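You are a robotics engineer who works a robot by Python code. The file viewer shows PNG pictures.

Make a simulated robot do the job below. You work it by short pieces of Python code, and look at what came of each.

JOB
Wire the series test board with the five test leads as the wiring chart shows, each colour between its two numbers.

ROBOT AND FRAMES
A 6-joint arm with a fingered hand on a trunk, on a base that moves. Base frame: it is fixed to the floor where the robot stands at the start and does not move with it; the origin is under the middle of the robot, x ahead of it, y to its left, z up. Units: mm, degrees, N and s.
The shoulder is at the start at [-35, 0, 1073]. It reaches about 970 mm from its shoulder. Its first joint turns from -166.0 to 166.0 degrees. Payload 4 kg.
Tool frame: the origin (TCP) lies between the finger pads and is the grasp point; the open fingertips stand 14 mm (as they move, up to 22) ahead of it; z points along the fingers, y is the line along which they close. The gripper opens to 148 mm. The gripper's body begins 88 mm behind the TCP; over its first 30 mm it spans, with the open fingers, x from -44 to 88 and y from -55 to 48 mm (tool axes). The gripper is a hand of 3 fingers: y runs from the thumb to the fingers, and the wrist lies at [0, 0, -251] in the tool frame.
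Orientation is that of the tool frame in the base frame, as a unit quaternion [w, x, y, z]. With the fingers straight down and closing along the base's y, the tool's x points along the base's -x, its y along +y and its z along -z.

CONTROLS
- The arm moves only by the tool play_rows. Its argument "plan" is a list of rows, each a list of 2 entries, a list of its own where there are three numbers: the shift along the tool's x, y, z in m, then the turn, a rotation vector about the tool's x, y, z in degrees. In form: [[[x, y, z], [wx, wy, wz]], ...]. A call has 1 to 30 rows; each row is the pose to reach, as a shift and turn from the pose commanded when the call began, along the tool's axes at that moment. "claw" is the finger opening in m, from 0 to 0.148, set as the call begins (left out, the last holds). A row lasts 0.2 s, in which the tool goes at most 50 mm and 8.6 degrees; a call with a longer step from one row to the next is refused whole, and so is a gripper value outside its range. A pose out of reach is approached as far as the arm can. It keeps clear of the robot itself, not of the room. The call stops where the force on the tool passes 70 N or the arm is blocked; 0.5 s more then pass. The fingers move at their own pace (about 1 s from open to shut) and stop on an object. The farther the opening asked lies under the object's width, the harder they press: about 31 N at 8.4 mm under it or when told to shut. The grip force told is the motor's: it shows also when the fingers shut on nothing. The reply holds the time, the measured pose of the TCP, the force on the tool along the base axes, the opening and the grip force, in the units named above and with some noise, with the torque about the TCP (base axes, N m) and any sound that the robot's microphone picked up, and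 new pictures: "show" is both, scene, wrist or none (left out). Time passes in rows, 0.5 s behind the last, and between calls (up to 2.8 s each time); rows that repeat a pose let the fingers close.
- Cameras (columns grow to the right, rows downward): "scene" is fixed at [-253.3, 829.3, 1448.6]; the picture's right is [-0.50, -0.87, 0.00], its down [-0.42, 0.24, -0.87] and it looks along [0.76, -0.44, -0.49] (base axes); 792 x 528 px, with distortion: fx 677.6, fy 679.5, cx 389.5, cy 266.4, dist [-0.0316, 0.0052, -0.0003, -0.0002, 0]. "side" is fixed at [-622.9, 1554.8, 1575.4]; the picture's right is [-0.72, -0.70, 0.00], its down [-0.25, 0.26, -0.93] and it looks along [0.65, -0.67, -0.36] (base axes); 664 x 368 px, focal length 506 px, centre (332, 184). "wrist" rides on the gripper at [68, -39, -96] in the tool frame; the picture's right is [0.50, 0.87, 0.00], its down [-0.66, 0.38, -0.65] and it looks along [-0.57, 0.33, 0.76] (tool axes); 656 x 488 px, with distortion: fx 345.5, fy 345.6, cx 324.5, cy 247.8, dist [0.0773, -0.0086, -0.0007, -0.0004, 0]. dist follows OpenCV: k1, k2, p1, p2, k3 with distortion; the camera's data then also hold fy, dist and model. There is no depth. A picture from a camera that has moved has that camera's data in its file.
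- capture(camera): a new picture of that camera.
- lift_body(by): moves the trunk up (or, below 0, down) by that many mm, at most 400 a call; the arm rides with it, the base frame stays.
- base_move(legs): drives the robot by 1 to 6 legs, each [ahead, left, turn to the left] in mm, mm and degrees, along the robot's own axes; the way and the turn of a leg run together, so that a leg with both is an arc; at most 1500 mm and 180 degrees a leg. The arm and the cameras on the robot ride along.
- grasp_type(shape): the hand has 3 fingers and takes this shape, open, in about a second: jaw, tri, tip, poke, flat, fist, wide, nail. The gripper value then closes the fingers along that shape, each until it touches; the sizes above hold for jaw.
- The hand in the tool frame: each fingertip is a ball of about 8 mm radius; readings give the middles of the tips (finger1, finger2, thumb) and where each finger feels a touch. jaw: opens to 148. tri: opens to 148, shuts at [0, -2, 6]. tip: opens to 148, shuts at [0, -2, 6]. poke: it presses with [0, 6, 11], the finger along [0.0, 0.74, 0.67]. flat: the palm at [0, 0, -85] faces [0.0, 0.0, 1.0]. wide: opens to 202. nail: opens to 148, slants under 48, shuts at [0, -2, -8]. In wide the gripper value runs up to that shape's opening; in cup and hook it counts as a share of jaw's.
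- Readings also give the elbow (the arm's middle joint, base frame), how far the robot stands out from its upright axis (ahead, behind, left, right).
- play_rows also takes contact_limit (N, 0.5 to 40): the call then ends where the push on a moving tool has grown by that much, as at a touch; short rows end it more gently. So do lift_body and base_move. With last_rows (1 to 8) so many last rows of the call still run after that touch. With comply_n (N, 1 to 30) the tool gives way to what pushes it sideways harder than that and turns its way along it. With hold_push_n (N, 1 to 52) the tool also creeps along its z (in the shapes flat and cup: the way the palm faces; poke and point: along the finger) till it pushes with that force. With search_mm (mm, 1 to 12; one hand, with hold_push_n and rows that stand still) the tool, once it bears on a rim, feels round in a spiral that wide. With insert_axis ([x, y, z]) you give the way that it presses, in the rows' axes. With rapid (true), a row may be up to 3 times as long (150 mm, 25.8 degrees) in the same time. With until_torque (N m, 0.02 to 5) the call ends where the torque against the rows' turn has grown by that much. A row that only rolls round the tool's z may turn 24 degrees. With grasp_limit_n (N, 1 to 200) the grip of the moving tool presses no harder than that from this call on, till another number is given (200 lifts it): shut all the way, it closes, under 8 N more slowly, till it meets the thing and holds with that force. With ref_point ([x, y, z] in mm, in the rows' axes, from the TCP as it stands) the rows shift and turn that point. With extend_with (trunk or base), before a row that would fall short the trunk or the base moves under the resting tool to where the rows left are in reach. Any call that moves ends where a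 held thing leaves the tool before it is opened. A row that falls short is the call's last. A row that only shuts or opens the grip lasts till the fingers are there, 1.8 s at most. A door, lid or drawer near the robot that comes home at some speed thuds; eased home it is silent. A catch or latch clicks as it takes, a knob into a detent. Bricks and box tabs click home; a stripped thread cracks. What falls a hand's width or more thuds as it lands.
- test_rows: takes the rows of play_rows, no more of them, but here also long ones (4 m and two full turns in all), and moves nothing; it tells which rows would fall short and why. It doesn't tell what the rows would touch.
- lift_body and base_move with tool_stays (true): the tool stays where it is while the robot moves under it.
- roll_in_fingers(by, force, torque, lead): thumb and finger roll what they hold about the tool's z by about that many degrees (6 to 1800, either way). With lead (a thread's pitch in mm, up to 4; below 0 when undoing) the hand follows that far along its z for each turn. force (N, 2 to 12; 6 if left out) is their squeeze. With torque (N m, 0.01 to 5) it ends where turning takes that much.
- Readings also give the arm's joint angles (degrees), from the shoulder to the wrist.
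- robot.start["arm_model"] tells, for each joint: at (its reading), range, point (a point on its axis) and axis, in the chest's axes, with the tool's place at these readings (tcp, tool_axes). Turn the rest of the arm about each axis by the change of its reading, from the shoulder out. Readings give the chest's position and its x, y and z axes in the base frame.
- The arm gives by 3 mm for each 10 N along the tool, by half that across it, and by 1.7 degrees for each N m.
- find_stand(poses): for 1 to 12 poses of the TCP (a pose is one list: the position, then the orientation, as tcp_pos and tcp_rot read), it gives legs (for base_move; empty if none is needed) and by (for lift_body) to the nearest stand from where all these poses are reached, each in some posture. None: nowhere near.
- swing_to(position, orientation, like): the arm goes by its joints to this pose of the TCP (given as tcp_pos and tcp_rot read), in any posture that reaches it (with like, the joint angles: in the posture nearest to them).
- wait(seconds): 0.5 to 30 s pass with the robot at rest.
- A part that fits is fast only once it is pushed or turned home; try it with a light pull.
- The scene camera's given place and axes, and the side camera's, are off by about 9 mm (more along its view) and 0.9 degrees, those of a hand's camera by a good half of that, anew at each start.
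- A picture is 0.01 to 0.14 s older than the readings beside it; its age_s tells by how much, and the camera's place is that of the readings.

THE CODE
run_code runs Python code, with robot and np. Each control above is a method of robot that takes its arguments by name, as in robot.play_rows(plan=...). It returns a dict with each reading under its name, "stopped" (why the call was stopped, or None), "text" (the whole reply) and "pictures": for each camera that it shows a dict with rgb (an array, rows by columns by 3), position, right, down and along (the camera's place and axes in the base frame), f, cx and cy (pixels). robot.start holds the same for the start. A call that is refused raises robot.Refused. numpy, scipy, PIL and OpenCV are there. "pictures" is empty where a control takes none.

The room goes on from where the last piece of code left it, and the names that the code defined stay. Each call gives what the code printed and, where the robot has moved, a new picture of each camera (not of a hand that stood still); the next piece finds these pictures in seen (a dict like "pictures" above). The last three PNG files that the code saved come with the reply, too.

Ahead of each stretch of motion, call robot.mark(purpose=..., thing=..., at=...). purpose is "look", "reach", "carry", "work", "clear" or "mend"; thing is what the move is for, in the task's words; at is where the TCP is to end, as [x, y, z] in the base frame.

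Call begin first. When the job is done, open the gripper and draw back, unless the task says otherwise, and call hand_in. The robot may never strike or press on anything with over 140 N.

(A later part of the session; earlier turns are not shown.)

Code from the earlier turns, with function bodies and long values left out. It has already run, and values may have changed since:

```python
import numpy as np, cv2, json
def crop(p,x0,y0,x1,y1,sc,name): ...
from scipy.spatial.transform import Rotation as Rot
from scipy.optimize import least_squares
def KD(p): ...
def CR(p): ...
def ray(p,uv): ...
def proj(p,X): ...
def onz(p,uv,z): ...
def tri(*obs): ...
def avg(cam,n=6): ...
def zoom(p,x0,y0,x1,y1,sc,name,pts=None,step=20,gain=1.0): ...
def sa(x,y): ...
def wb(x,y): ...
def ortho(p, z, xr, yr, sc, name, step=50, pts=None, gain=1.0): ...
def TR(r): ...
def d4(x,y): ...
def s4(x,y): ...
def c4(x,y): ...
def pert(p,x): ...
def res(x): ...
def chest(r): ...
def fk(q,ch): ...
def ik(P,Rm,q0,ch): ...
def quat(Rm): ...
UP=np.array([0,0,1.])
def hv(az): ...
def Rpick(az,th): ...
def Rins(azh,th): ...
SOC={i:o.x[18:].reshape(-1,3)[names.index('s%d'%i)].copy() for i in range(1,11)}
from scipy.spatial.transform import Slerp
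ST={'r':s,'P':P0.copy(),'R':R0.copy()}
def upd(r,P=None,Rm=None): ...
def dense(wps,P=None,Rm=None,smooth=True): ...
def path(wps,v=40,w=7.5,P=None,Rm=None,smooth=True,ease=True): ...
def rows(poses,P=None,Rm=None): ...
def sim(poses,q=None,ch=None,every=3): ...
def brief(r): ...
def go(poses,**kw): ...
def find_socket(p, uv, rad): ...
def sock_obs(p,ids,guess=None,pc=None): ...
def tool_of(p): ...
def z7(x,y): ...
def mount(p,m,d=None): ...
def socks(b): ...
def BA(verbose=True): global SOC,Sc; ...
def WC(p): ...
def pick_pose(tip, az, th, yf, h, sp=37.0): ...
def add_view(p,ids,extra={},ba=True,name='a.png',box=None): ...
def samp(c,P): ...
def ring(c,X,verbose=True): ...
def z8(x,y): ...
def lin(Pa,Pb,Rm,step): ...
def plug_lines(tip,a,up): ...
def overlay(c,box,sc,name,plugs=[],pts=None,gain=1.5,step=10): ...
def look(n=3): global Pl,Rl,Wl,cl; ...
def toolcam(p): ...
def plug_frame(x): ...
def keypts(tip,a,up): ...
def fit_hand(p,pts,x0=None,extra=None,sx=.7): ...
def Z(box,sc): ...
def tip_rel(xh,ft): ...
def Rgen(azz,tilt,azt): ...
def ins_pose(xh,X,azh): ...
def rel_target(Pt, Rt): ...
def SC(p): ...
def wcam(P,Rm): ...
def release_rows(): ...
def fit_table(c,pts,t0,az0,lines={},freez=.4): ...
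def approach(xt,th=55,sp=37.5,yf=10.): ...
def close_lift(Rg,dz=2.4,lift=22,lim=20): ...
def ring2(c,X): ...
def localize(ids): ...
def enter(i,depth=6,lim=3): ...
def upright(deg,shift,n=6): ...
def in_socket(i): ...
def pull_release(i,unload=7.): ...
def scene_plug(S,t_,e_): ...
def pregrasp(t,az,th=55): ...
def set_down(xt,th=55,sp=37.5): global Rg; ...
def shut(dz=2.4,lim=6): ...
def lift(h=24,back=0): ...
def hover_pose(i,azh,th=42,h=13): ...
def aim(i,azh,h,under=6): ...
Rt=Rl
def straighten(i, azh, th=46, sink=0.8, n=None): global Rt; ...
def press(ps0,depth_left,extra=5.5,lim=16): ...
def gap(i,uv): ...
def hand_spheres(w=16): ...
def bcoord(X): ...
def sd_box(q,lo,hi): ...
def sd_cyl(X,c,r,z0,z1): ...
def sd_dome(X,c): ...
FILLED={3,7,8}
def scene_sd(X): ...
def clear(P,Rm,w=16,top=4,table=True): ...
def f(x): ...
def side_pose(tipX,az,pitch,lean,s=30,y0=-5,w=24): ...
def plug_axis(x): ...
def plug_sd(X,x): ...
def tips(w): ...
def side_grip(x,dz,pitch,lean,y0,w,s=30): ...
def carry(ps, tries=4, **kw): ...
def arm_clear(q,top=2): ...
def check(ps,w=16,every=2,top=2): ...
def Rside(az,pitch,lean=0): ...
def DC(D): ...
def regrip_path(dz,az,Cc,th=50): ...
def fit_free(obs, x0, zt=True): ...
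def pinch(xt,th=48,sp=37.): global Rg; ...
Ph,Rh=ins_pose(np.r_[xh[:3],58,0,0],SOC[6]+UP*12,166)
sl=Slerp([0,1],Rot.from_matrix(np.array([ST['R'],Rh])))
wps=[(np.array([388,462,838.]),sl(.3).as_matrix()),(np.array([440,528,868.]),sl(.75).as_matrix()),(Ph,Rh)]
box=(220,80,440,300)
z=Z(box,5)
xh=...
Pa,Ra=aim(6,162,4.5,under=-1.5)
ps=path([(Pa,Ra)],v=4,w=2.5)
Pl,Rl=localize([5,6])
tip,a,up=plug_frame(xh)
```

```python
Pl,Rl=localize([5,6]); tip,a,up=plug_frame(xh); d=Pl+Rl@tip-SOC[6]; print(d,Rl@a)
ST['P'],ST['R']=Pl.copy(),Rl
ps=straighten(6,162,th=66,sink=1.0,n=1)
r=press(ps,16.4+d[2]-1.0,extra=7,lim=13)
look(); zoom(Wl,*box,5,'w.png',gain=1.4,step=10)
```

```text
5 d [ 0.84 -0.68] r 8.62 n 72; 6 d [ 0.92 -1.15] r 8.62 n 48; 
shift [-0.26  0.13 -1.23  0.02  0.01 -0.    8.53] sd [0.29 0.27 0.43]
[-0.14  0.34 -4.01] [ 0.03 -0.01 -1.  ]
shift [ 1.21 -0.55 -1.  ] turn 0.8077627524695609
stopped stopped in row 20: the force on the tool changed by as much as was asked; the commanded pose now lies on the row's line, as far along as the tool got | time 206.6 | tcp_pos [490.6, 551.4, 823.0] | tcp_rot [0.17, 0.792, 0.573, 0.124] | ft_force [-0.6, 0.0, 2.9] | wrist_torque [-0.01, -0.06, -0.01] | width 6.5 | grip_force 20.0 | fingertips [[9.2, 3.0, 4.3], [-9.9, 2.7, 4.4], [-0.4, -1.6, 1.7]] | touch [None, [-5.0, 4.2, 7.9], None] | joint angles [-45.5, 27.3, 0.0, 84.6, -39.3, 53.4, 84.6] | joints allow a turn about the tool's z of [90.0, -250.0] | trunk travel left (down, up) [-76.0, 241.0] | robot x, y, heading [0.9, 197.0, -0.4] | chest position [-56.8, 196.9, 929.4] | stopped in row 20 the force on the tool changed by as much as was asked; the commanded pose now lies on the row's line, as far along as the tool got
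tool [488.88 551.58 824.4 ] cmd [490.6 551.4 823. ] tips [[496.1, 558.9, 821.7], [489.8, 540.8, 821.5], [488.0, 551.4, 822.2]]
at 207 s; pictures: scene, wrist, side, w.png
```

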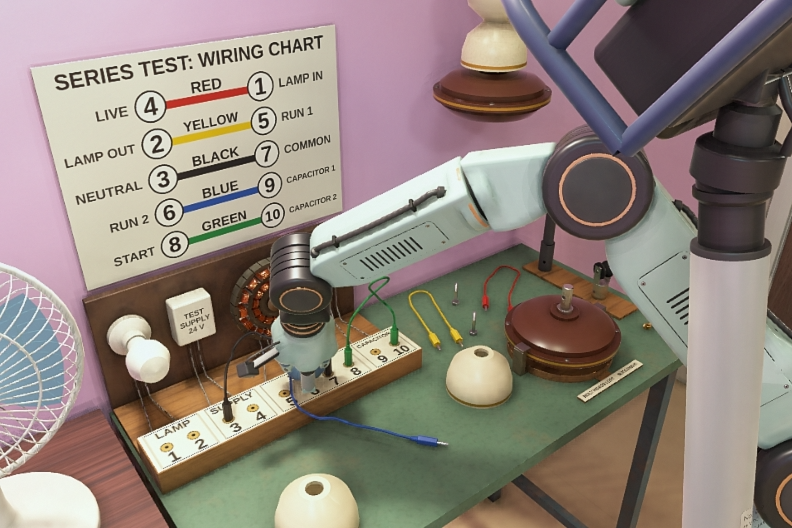

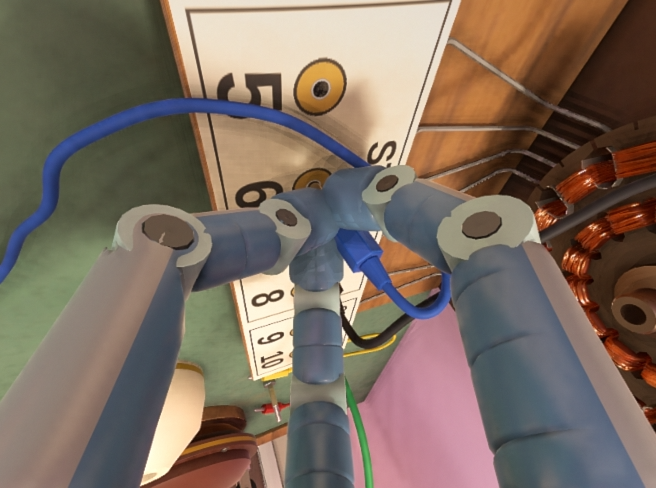

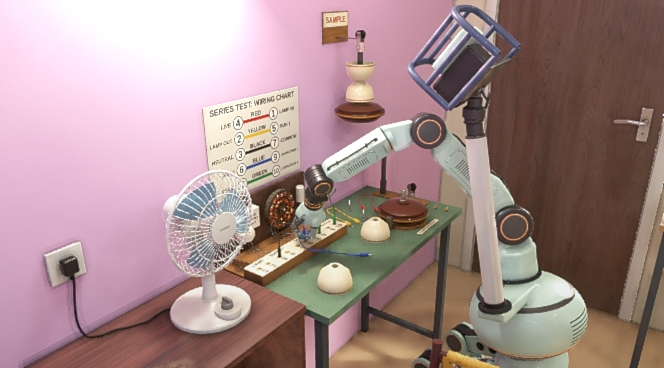

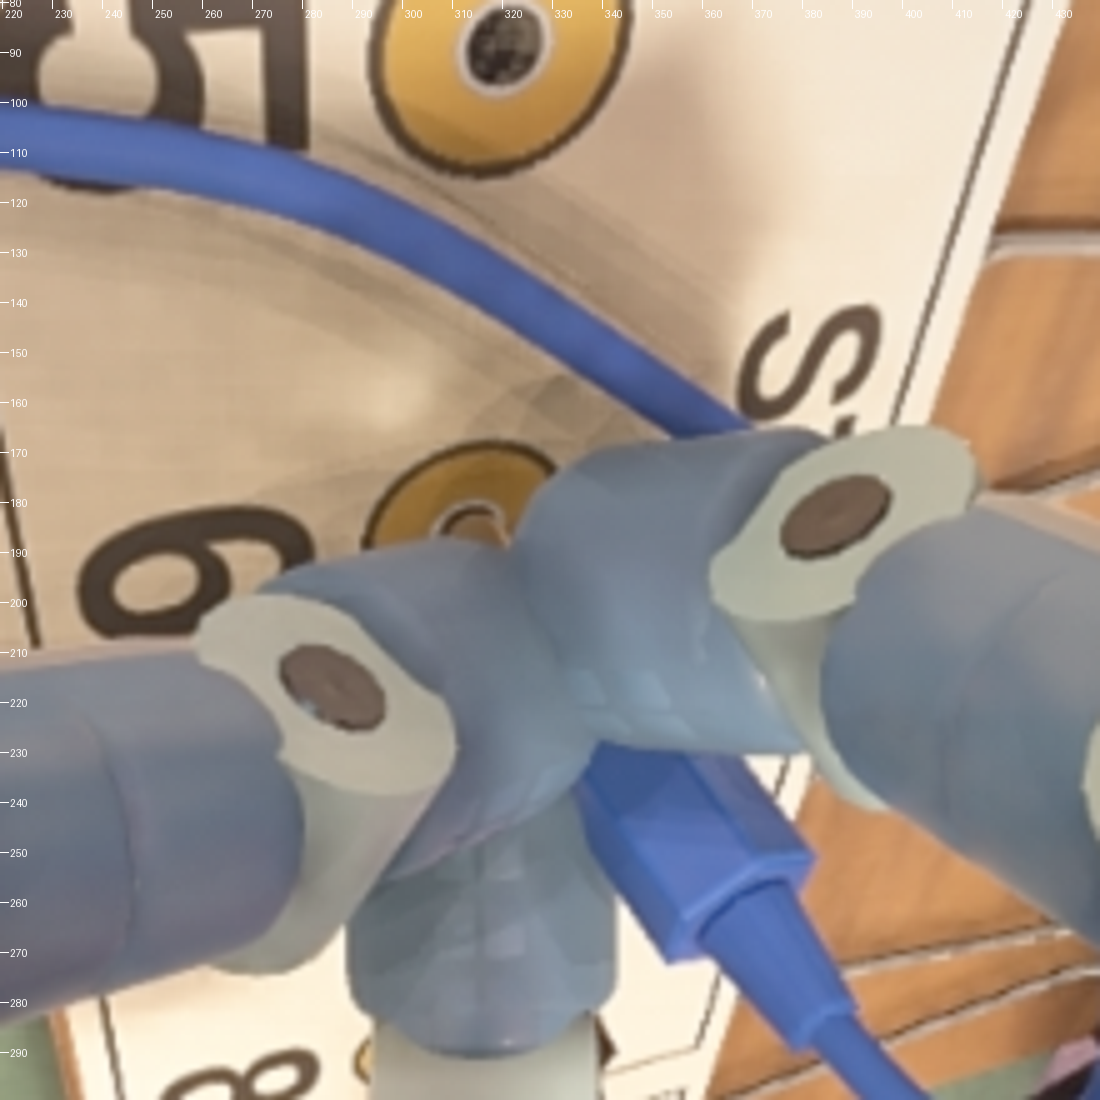

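```python
Pl,Rl=localize([5,6])
def fit_hand2(pts,x0,i):
    c=toolcam(Wl); ex=in_socket(i)
    def f(x):
        K=keypts(*plug_frame(x)); r=[]
        for k,uv in pts.items(): r+=list((proj(c,K[k])-uv)/.7)
        return np.array(r+ex(K)+[x[0]/2,x[4]/8,x[5]/15])
    o=least_squares(f,x0); print('x',o.x,'sd',np.sqrt(np.diag(np.linalg.inv(o.jac.T@o.jac))),'res',o.fun.round(1)); return o.x
xh2=fit_hand2(dict(E=z(830,1028),Bm=z(667,962),B0=z(680,912),B1=z(757,853),B2=z(815,857)),xh,6)
tip,a,up=plug_frame(xh2); print(Pl+Rl@tip-SOC[6],Rl@a); tip_rel(xh2,ST['r']['fingertips'])
overlay(toolcam(Wl),(270,150,420,310),7,'w.png',plugs=[plug_frame(xh2)])
S=avg('scene',6); zoom(S,270,340,360,420,12,'s_z.png',step=10,gain=1.3)
```

```text
5 d [ 0.43 -1.09] r 8.65 n 72; 6 d [ 0.5  -1.66] r 8.67 n 31; 
shift [ 0.25  0.41 -1.33  0.01  0.01  0.01  8.54] sd [0.28 0.26 0.41]
x [ 0.66 13.05 -4.38 56.9   1.53  2.26] sd [0.55 0.39 0.87 1.43 1.03 1.8 ] res [-0.6 -0.  -0.6  0.5  0.   0.2  0.6  0.5  0.6 -1.2 -0.  -0.2  0.3  0.2  0.2]
[-0.65  0.03 -4.22] [-0.15  0.02 -0.99]
behind tip 23.5 lat -8.7 up 4.0 dist 9.6
behind tip 22.7 lat 10.4 up 3.5 dist 10.9
behind tip 22.9 lat 1.1 up 8.9 dist 9.0
at 207 s; pictures: w.png, s_z.png
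```

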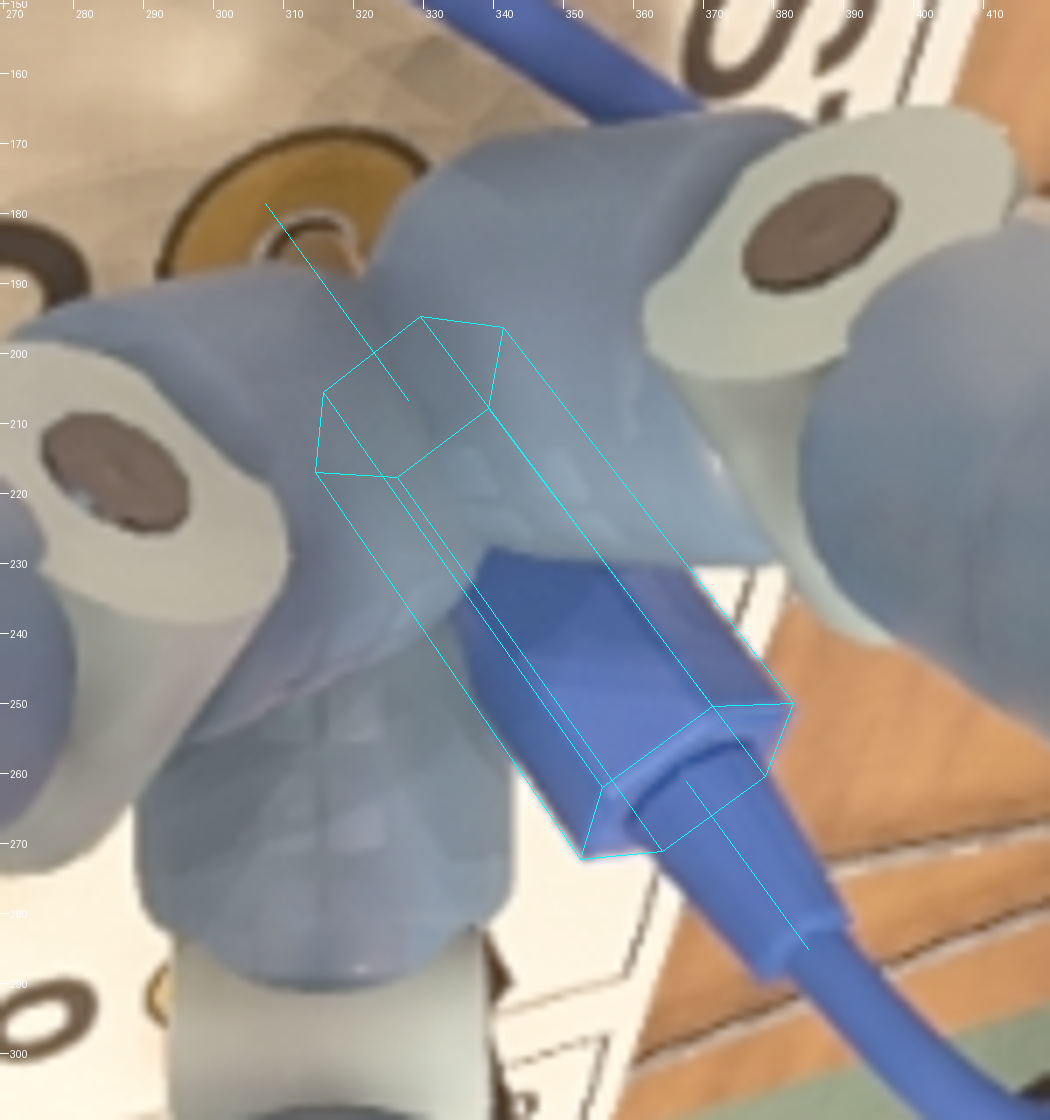

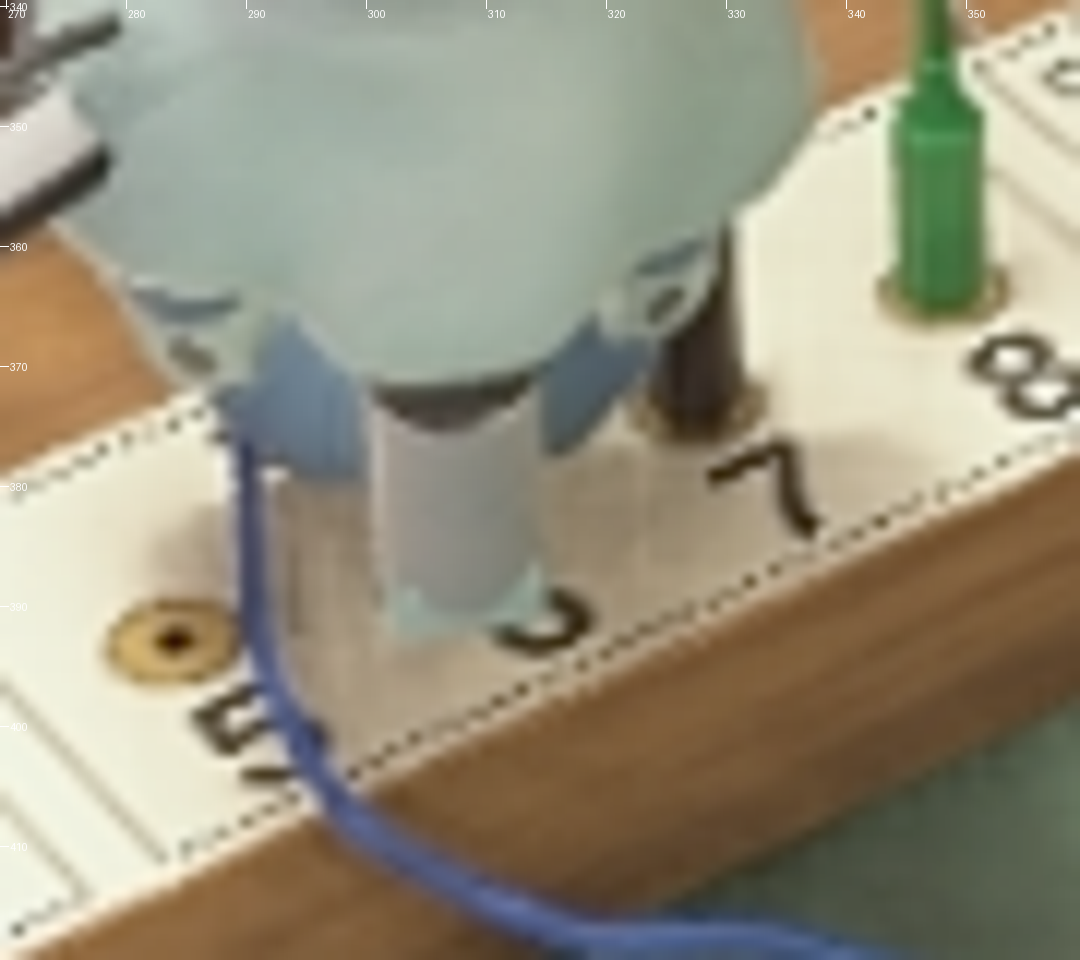

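```python
tip,a,up=plug_frame(xh2); piv=tip-a*23
for azh in(150,156,162):
  for th in(48,52,57):
    Rq=Rins(azh,th); Pq=SOC[6]+UP*(23-15)-Rq@piv
    print(azh,th,clear(Pq,Rq,w=5,top=2),[round((Pq+Rq@np.array(t))[2]-8-SOC[6][2],1) for t in ST['r']['fingertips']])
print(piv)
```

```text
150 48 [(-11.1, 'plate', 'th'), (16.4, 'plug7', 'f2')] [np.float64(-0.3), np.float64(-0.6), np.float64(-1.5)]
150 52 [(-10.2, 'plate', 'th'), (15.7, 'plug7', 'f2')] [np.float64(-0.1), np.float64(-0.3), np.float64(-0.9)]
150 57 [(-9.0, 'plate', 'th'), (14.5, 'plug7', 'f2')] [np.float64(0.2), np.float64(-0.0), np.float64(-0.1)]
156 48 [(-11.1, 'plate', 'th'), (14.7, 'plug7', 'f2')] [np.float64(-0.3), np.float64(-0.6), np.float64(-1.5)]
156 52 [(-10.2, 'plate', 'th'), (13.7, 'plug7', 'f2')] [np.float64(-0.1), np.float64(-0.3), np.float64(-0.9)]
156 57 [(-9.0, 'plate', 'th'), (12.1, 'plug7', 'f2')] [np.float64(0.2), np.float64(-0.0), np.float64(-0.1)]
162 48 [(-11.1, 'plate', 'th'), (12.6, 'plug7', 'f2')] [np.float64(-0.3), np.float64(-0.6), np.float64(-1.5)]
162 52 [(-10.2, 'plate', 'th'), (11.4, 'plug7', 'f2')] [np.float64(-0.1), np.float64(-0.3), np.float64(-0.9)]
162 57 [(-9.0, 'plate', 'th'), (9.8, 'plug7', 'f2')] [np.float64(0.2), np.float64(-0.0), np.float64(-0.1)]
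[0.32 5.96 6.51]
at 207 s; pictures: none, as the robot has not moved
```

```python
ST['P'],ST['R']=Pl.copy(),Rl
xh=xh2.copy(); xh_keep=xh.copy()
def straighten2(i,azh,th,piv,sink=.5,bias=0.,n=None):
    global Rt
    P=ST['P'].copy(); Rm=ST['R']; C=P+Rm@piv; C1=np.r_[SOC[i][:2],C[2]-sink]+hv(azh)*bias; R1=Rins(azh,th)
    rv=Rot.from_matrix(R1@Rm.T).as_rotvec(); n=n or max(3,int(np.ceil(np.degrees(np.linalg.norm(rv))/3))); ps=[]
    for k in range(1,n+1):
        f=k/n; Rk=Rot.from_rotvec(rv*f).as_matrix()@Rm; ps.append((C+(C1-C)*f-Rk@piv,Rk))
    Rt=R1; print('shift',C1-C,'turn',np.degrees(np.linalg.norm(rv))); return ps
robot.mark(purpose='mend',thing='blue plug in socket 6, stood upright and pressed',at=(Pl-UP*12).tolist())
ps=straighten2(6,162,57,piv,sink=0,bias=0.2)
r=press(ps,11.0,extra=3,lim=10)
look(); zoom(Wl,270,150,420,310,7,'w.png',gain=1.4,step=10)
```

```text
shift [-3.02  0.6   0.  ] turn 8.620922355270858
stopped stopped in row 14: the force on the tool changed by as much as was asked; the commanded pose now lies on the row's line, as far along as the tool got | time 210.0 | tcp_pos [486.6, 552.0, 818.3] | tcp_rot [0.227, 0.776, 0.565, 0.167] | ft_force [-2.5, 2.2, 1.2] | wrist_torque [0.0, -0.03, 0.03] | width 6.4 | grip_force 20.5 | fingertips [[9.7, 4.0, 4.3], [-9.9, 2.7, 4.4], [-0.4, -1.6, 1.7]] | joint angles [-48.5, 27.0, 0.0, 90.5, -53.4, 51.4, 98.2] | joints allow a turn about the tool's z of [70.0, -270.0] | trunk travel left (down, up) [-76.0, 241.0] | robot x, y, heading [0.9, 197.0, -0.4] | chest position [-56.7, 197.1, 929.4] | stopped in row 14 the force on the tool changed by as much as was asked; the commanded pose now lies on the row's line, as far along as the tool got
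tool [485.34 552.46 818.19] cmd [486.6 552.  818.3] tips [[493.7, 559.9, 816.8], [486.7, 541.6, 815.9], [484.8, 552.2, 815.9]]
at 210 s; pictures: scene, wrist, side, w.png
```

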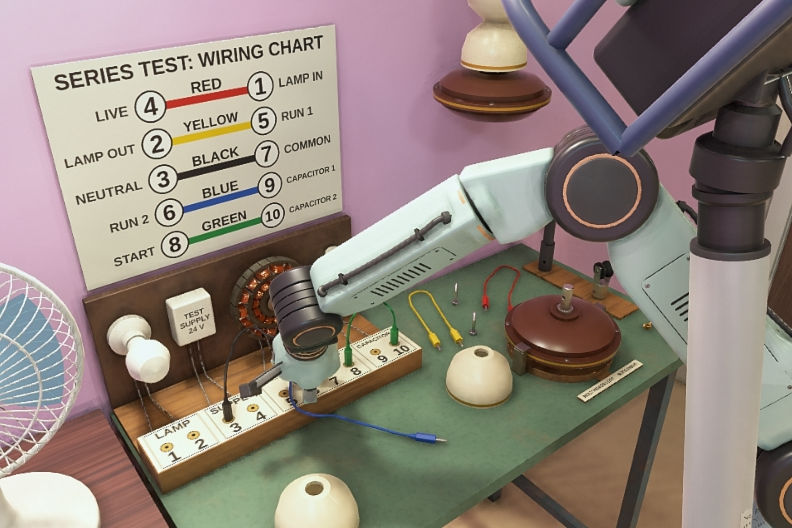

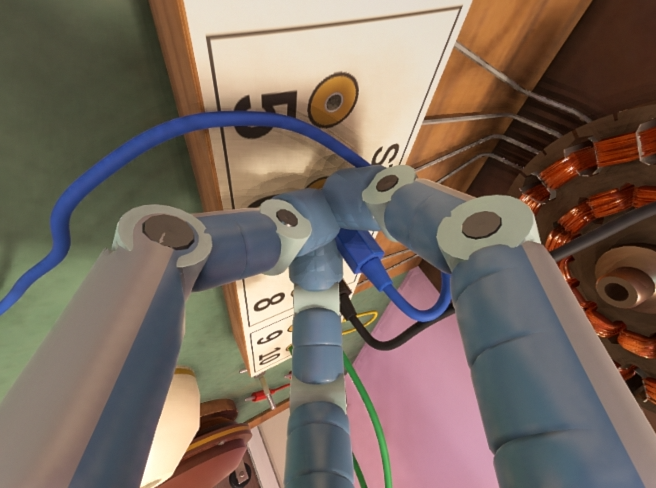

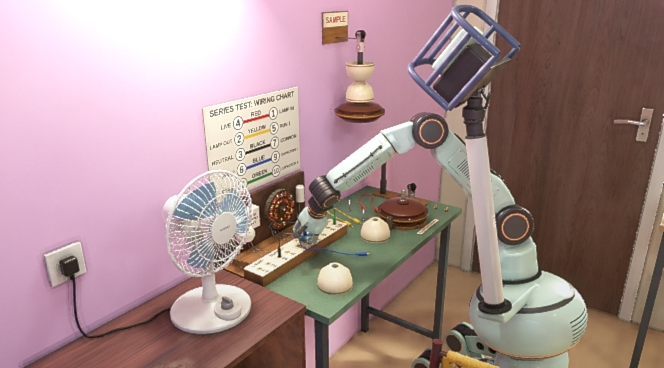

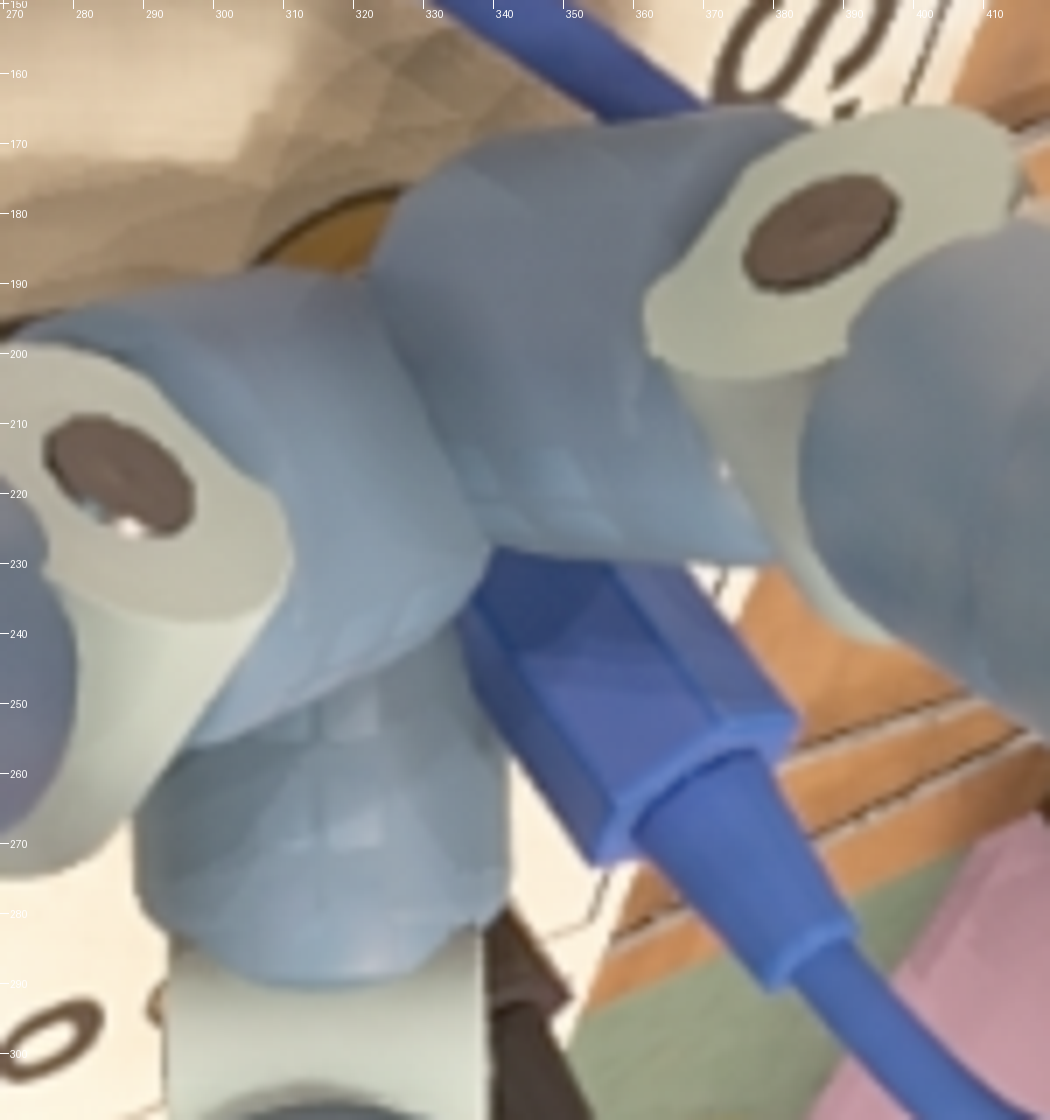

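```python
Pl,Rl=localize([5])
z=Z((270,150,420,310),7)
xh=fit_hand2(dict(E=z(813,958),Bm=z(596,866),B0=z(612,800),B1=z(716,717),B2=z(798,716)),xh2,6)
tip,a,up=plug_frame(xh); print(Pl,Pl+Rl@tip-SOC[6],Rl@a); tip_rel(xh,ST['r']['fingertips'])
print(ST['r']['text'][:900])
```

```text
5 d [ 0.19 -0.98] r 8.63 n 72; 
shift [ 0.39  0.48 -0.73  0.01  0.    0.01  8.55] sd [0.43 0.38 0.55]
x [ 0.15 13.89 -3.87 55.67  0.31  0.3 ] sd [0.5  0.35 0.8  1.53 1.09 1.86] res [ 0.5 -0.1 -1.2  0.1 -0.5  0.2  0.6  0.6  0.4 -0.9  0.2 -0.1  0.1  0.   0. ]
[485.74 552.96 817.43] [-0.14 -0.02 -8.84] [-0.03  0.   -1.  ]
behind tip 23.7 lat -9.6 up 3.6 dist 10.3
behind tip 22.8 lat 10.0 up 4.5 dist 11.0
behind tip 22.7 lat 0.5 up 9.6 dist 9.7
time: 210.0
tcp_pos: [486.6, 552.0, 818.3]
tcp_rot: [0.227, 0.776, 0.565, 0.167]
ft_force: [-2.5, 2.2, 1.2]
wrist_torque: [0.0, -0.03, 0.03]
width: 6.4
grip_force: 20.5
shape: jaw
fingertips: [[9.7, 4.0, 4.3], [-9.9, 2.7, 4.4], [-0.4, -1.6, 1.7]]
joint angles: [-48.5, 27.0, 0.0, 90.5, -53.4, 51.4, 98.2]
elbow: [177.3, 349.0, 1202.4]
joints allow a turn about the tool's z of: [70.0, -270.0]
trunk travel left (down, up): [-76.0, 241.0]
robot x, y, heading: [0.9, 197.0, -0.4]
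stands out: [513.0, 317.0, 476.0, 260.0]
chest position: [-56.7, 197.1, 929.4]
chest axes: [[0.9741, -0.0014, -0.2261], [0.0014, 1.0, -0.0001], [0.2261, -0.0002, 0.9741]]
stopped in row 14: the force on the tool changed by as much as was asked; the commanded pose now lies on the row's line, as far along as the tool got
at 210 s; pictures: none, as the robot has not moved
```

```python
ST['P'],ST['R']=Pl.copy(),Rl
P0=Pl.copy(); P1=P0+np.array([-.5,.2,13.])
robot.mark(purpose='mend',thing='higher grip on the blue plug in socket 6',at=P1.tolist())
r=go([(P0,Rl),(P0,Rl),(P0+(P1-P0)*.25,Rl),(P0+(P1-P0)*.65,Rl),(P1,Rl)],claw=0.018)
look(); box=(220,80,440,300); zoom(Wl,*box,5,'w.png',gain=1.4,step=10)
```

```text
stopped None | time 212.2 | tcp_pos [487.5, 552.0, 829.7] | tcp_rot [0.225, 0.776, 0.567, 0.161] | ft_force [0.4, -0.6, -0.4] | wrist_torque [0.01, -0.01, 0.01] | width 18.7 | grip_force 0.0 | fingertips [[14.9, 9.2, 6.2], [-15.2, 8.4, 5.9], [0.6, -21.9, 7.7]] | joint angles [-48.5, 26.2, 0.0, 89.4, -51.4, 52.9, 95.7] | joints allow a turn about the tool's z of [70.0, -260.0] | trunk travel left (down, up) [-76.0, 241.0] | robot x, y, heading [0.9, 197.0, -0.4] | chest position [-56.5, 197.0, 929.4]
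tool [484.98 551.47 829.6 ] cmd [485.24 553.16 830.43] tips [[500.1, 562.3, 829.2], [490.1, 533.9, 829.2], [471.4, 556.4, 811.4]]
at 213 s; pictures: scene, wrist, side, w.png
```

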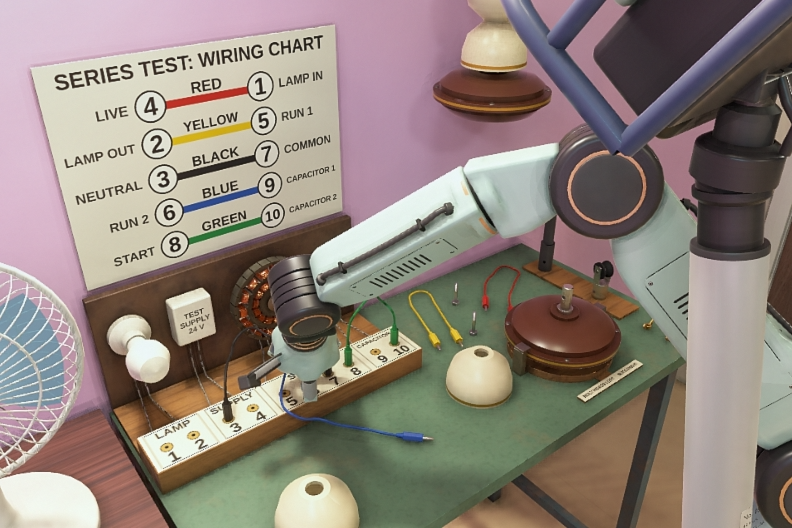

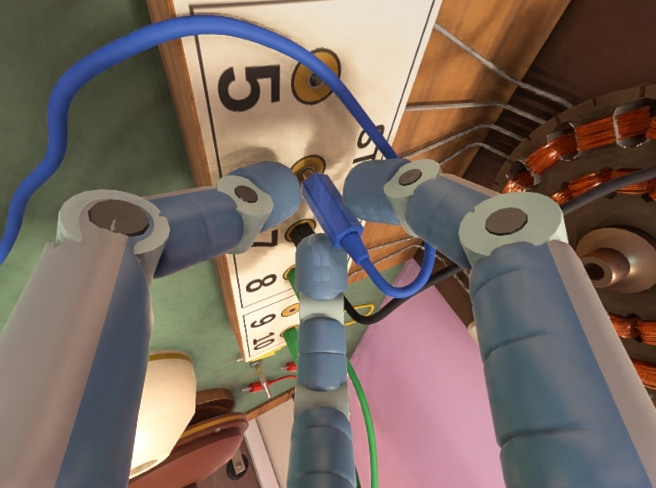

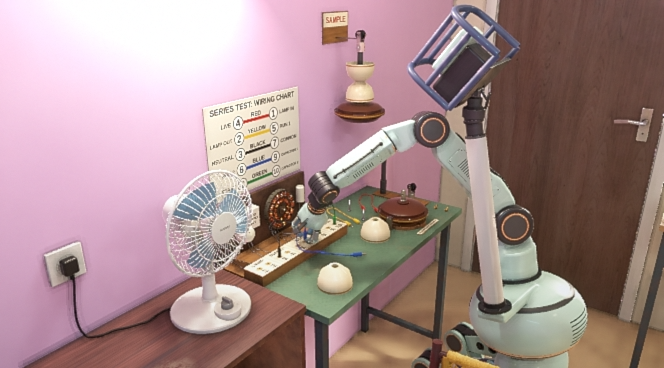

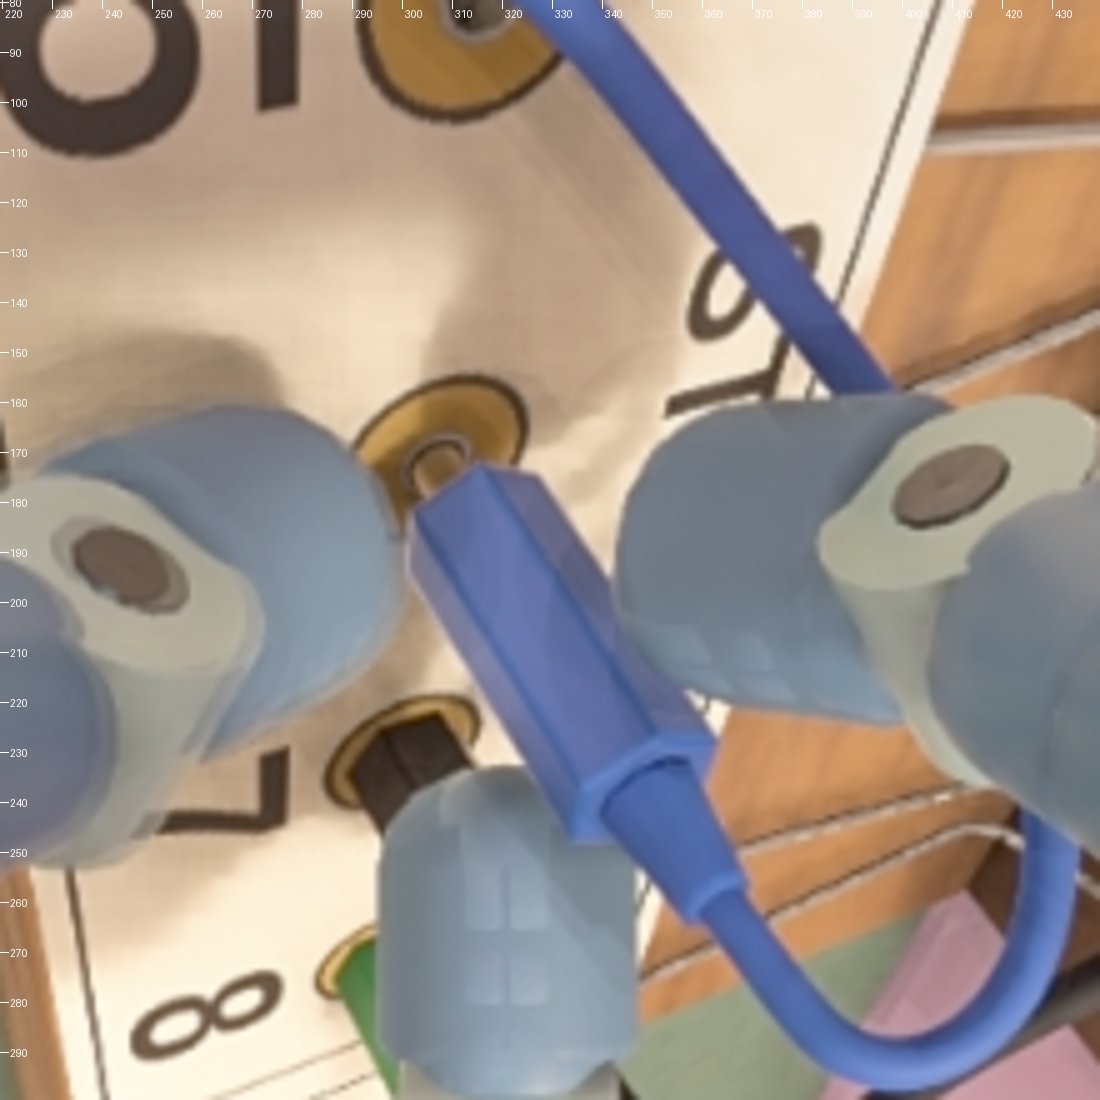

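```python
Pl,Rl=localize([5,6])
z=Z(box,5)
xh=fit_hand2(dict(F0=z(414,510),F1=z(478,463),F2=z(536,476),Fm=z(409,570),E=z(722,903),Bm=z(570,839),B0=z(580,783),B1=z(652,733),B2=z(717,738)),np.array([0,6,6,57,0,0.]),6)
tip,a,up=plug_frame(xh); d=Pl+Rl@tip-SOC[6]; print(Pl,d,Rl@a)
ST['P'],ST['R']=Pl.copy(),Rl; Rt=Rl.copy()
C=Pl+Rl@np.array([0.2,6.3,6.5]); sh=np.r_[(SOC[6]-C)[:2],0]; print('pinch height',C[2]-SOC[6][2]-d[2],'shift',sh)
P1=Pl+sh
robot.mark(purpose='work',thing='blue plug into socket 6',at=(P1-UP*8).tolist())
r=go([(P1,Rt)]*3,claw=0.0,grasp_limit_n=20)
r=press([],16.4+d[2],extra=7,lim=15)
look(); zoom(Wl,*box,5,'w.png',gain=1.4,step=10)
```

```text
5 d [-0.55 -1.12] r 8.58 n 61; 6 d [-0.43 -1.33] r 8.56 n 37; 
shift [ 0.9   0.78 -0.52  0.04 -0.   -0.01  8.54] sd [0.31 0.28 0.42]
x [ 0.19  6.5   5.64 57.4  -1.51  1.49] sd [0.37 0.24 0.61 0.77 0.59 1.31] res [-0.8  1.1  0.4  0.2  1.  -0.4 -0.4  0.3 -1.8 -0.9 -0.1 -0.6  0.2  1.   1.5  0.1 -0.  -0.7 -0.2  0.4  0.1 -0.2  0.1]
[485.87 552.28 829.03] [-0.07  0.38 -9.35] [ 0.    0.02 -1.  ]
pinch height 35.15680732276621 shift [-0.19  0.55  0.  ]
stopped None | time 214.4 | tcp_pos [486.9, 552.0, 830.4] | tcp_rot [0.226, 0.776, 0.567, 0.162] | ft_force [-0.1, 0.2, 1.7] | mean force [0.1, 0.33, 0.24] | wrist_torque [-0.01, -0.05, -0.01] | width 5.3 | grip_force 15.2 | fingertips [[10.0, 2.5, 5.6], [-9.9, 3.6, 4.1], [-0.4, -3.4, 2.4]] | touch [None, [-5.5, 5.1, 8.6], None] | joint angles [-48.6, 26.2, 0.0, 89.4, -51.5, 53.0, 95.7] | joints allow a turn about the tool's z of [70.0, -260.0] | trunk travel left (down, up) [-76.0, 241.0] | robot x, y, heading [0.9, 197.0, -0.4] | chest position [-56.5, 197.0, 929.4]
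stopped None | time 217.8 | tcp_pos [486.7, 553.5, 821.3] | tcp_rot [0.228, 0.775, 0.566, 0.164] | ft_force [-1.6, 0.1, 12.3] | wrist_torque [-0.08, -0.15, -0.06] | width 5.3 | grip_force 20.1 | fingertips [[8.9, 3.7, 4.6], [-9.9, 3.6, 4.1], [-0.3, -2.3, 1.5]] | touch [[4.9, 4.8, 7.8], [-4.5, 7.0, 9.6], None] | joint angles [-48.6, 27.0, 0.0, 89.9, -52.8, 52.0, 97.5] | joints allow a turn about the tool's z of [70.0, -270.0] | trunk travel left (down, up) [-76.0, 241.0] | robot x, y, heading [0.9, 197.0, -0.4] | chest position [-57.3, 196.5, 929.4] | heard snap
tool [484.69 551.97 820.96] cmd [486.7 553.5 821.3] tips [[492.7, 558.7, 819.1], [486.7, 540.9, 819.5], [483.5, 552.0, 818.5]]
at 218 s; pictures: scene, wrist, side, w.png
```

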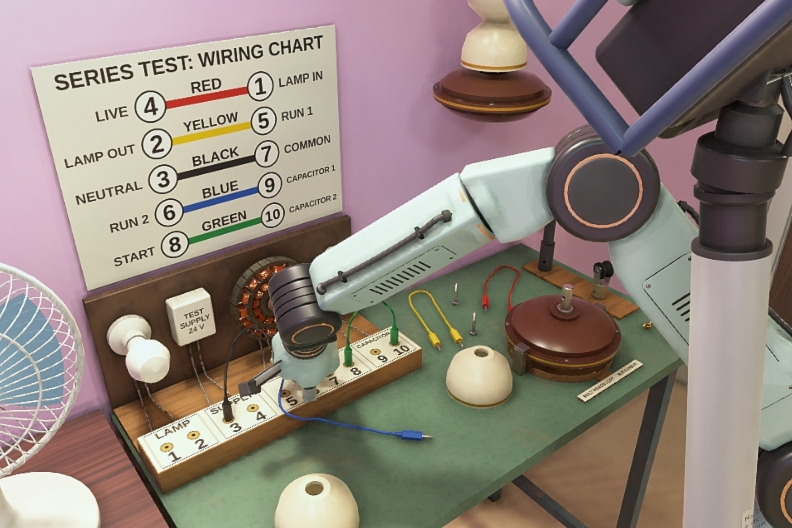

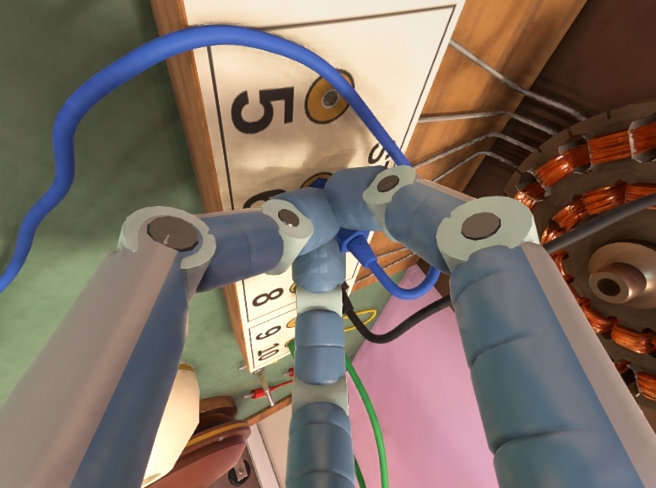

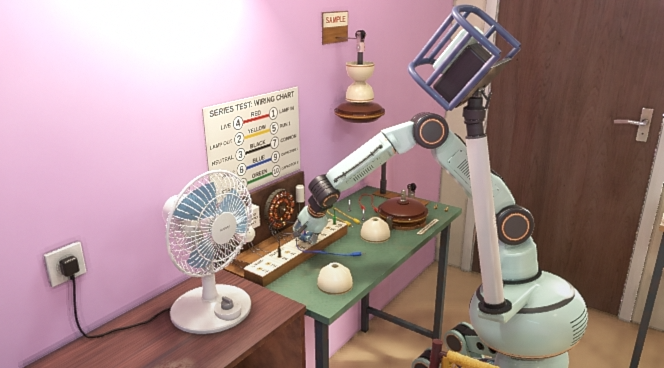

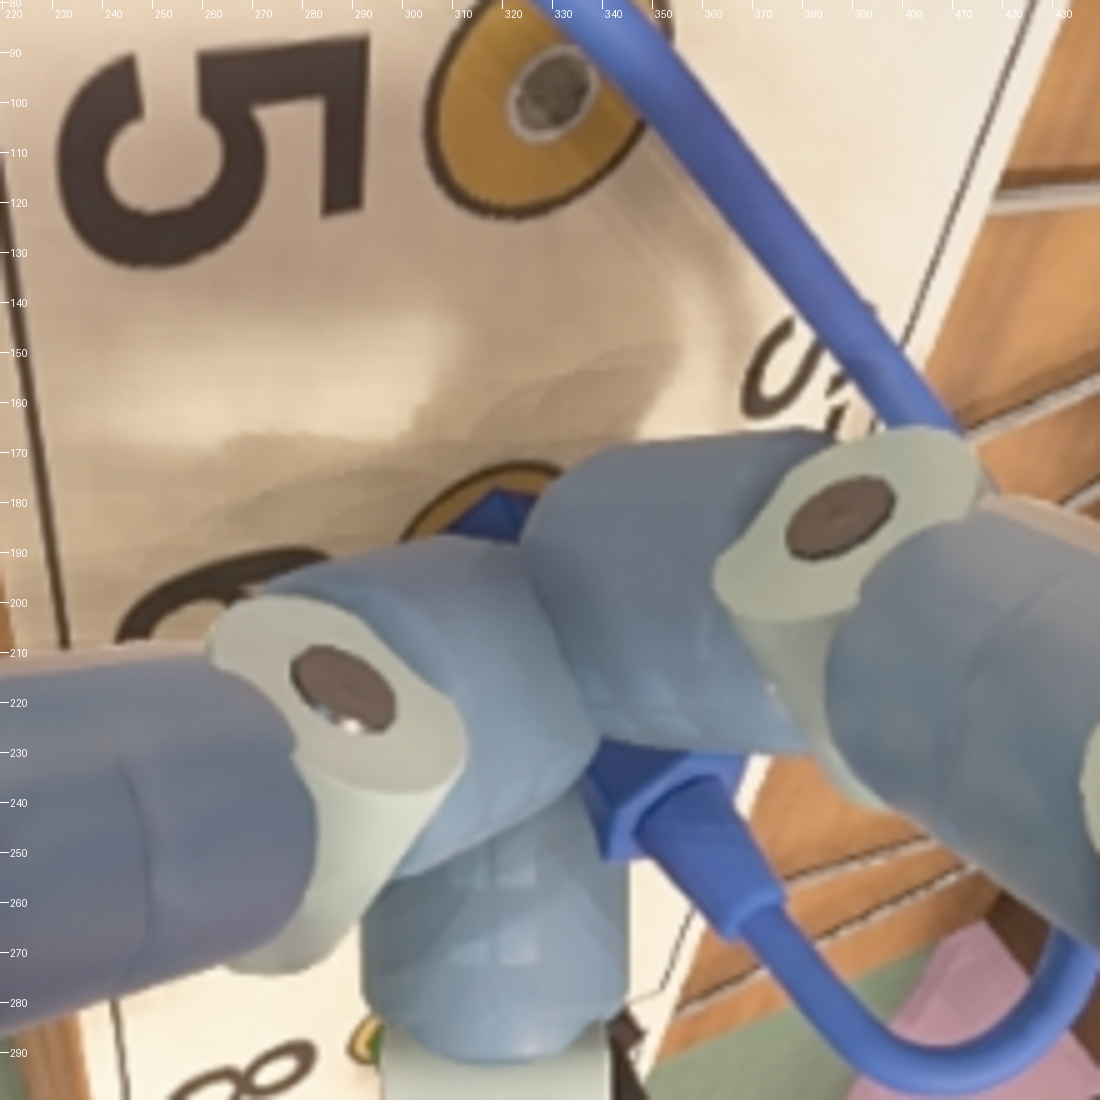

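```python
robot.mark(purpose='work',thing='light pull on the blue plug in socket 6',at=(ST['P']+UP*3).tolist())
r=pull_release(6,unload=9.5)
FILLED.add(6)
look()
S=avg('scene',6); zoom(S,260,370,460,470,8,'s_z.png',step=10,gain=1.2)
```

```text
stopped None | time 220.3 | tcp_pos [486.8, 550.8, 825.0] | tcp_rot [0.225, 0.776, 0.567, 0.16] | ft_force [0.8, 0.9, -3.0] | wrist_torque [0.01, 0.04, 0.04] | width 4.9 | grip_force 20.3 | fingertips [[9.9, 2.2, 4.9], [-10.2, 1.7, 3.3], [0.1, -2.4, 3.1]] | touch [None, [-5.7, 2.4, 9.1], None] | joint angles [-48.5, 26.5, 0.0, 89.6, -51.7, 52.5, 96.2] | joints allow a turn about the tool's z of [70.0, -260.0] | trunk travel left (down, up) [-76.0, 241.0] | robot x, y, heading [0.9, 197.0, -0.4] | chest position [-56.0, 198.3, 929.8]
stopped None | time 222.5 | tcp_pos [462.2, 560.0, 849.7] | tcp_rot [0.225, 0.776, 0.567, 0.162] | ft_force [-0.6, 0.4, -0.6] | wrist_torque [0.0, 0.01, 0.02] | width 8.4 | grip_force 0.0 | fingertips [[11.2, 6.0, 6.6], [-10.0, 5.9, 5.9], [-0.2, -11.8, 6.5]] | joint angles [-51.6, 23.8, 0.0, 90.8, -50.8, 55.7, 96.9] | joints allow a turn about the tool's z of [70.0, -270.0] | trunk travel left (down, up) [-76.0, 241.0] | robot x, y, heading [0.9, 197.0, -0.4] | chest position [-56.5, 198.1, 929.8]
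tool [459.81 561.78 849.42] cmd [462.1  558.91 850.  ] tips [[471.4, 569.8, 847.0], [464.5, 549.8, 847.6], [453.5, 563.5, 837.6]]
at 223 s; pictures: scene, wrist, side, s_z.png
```

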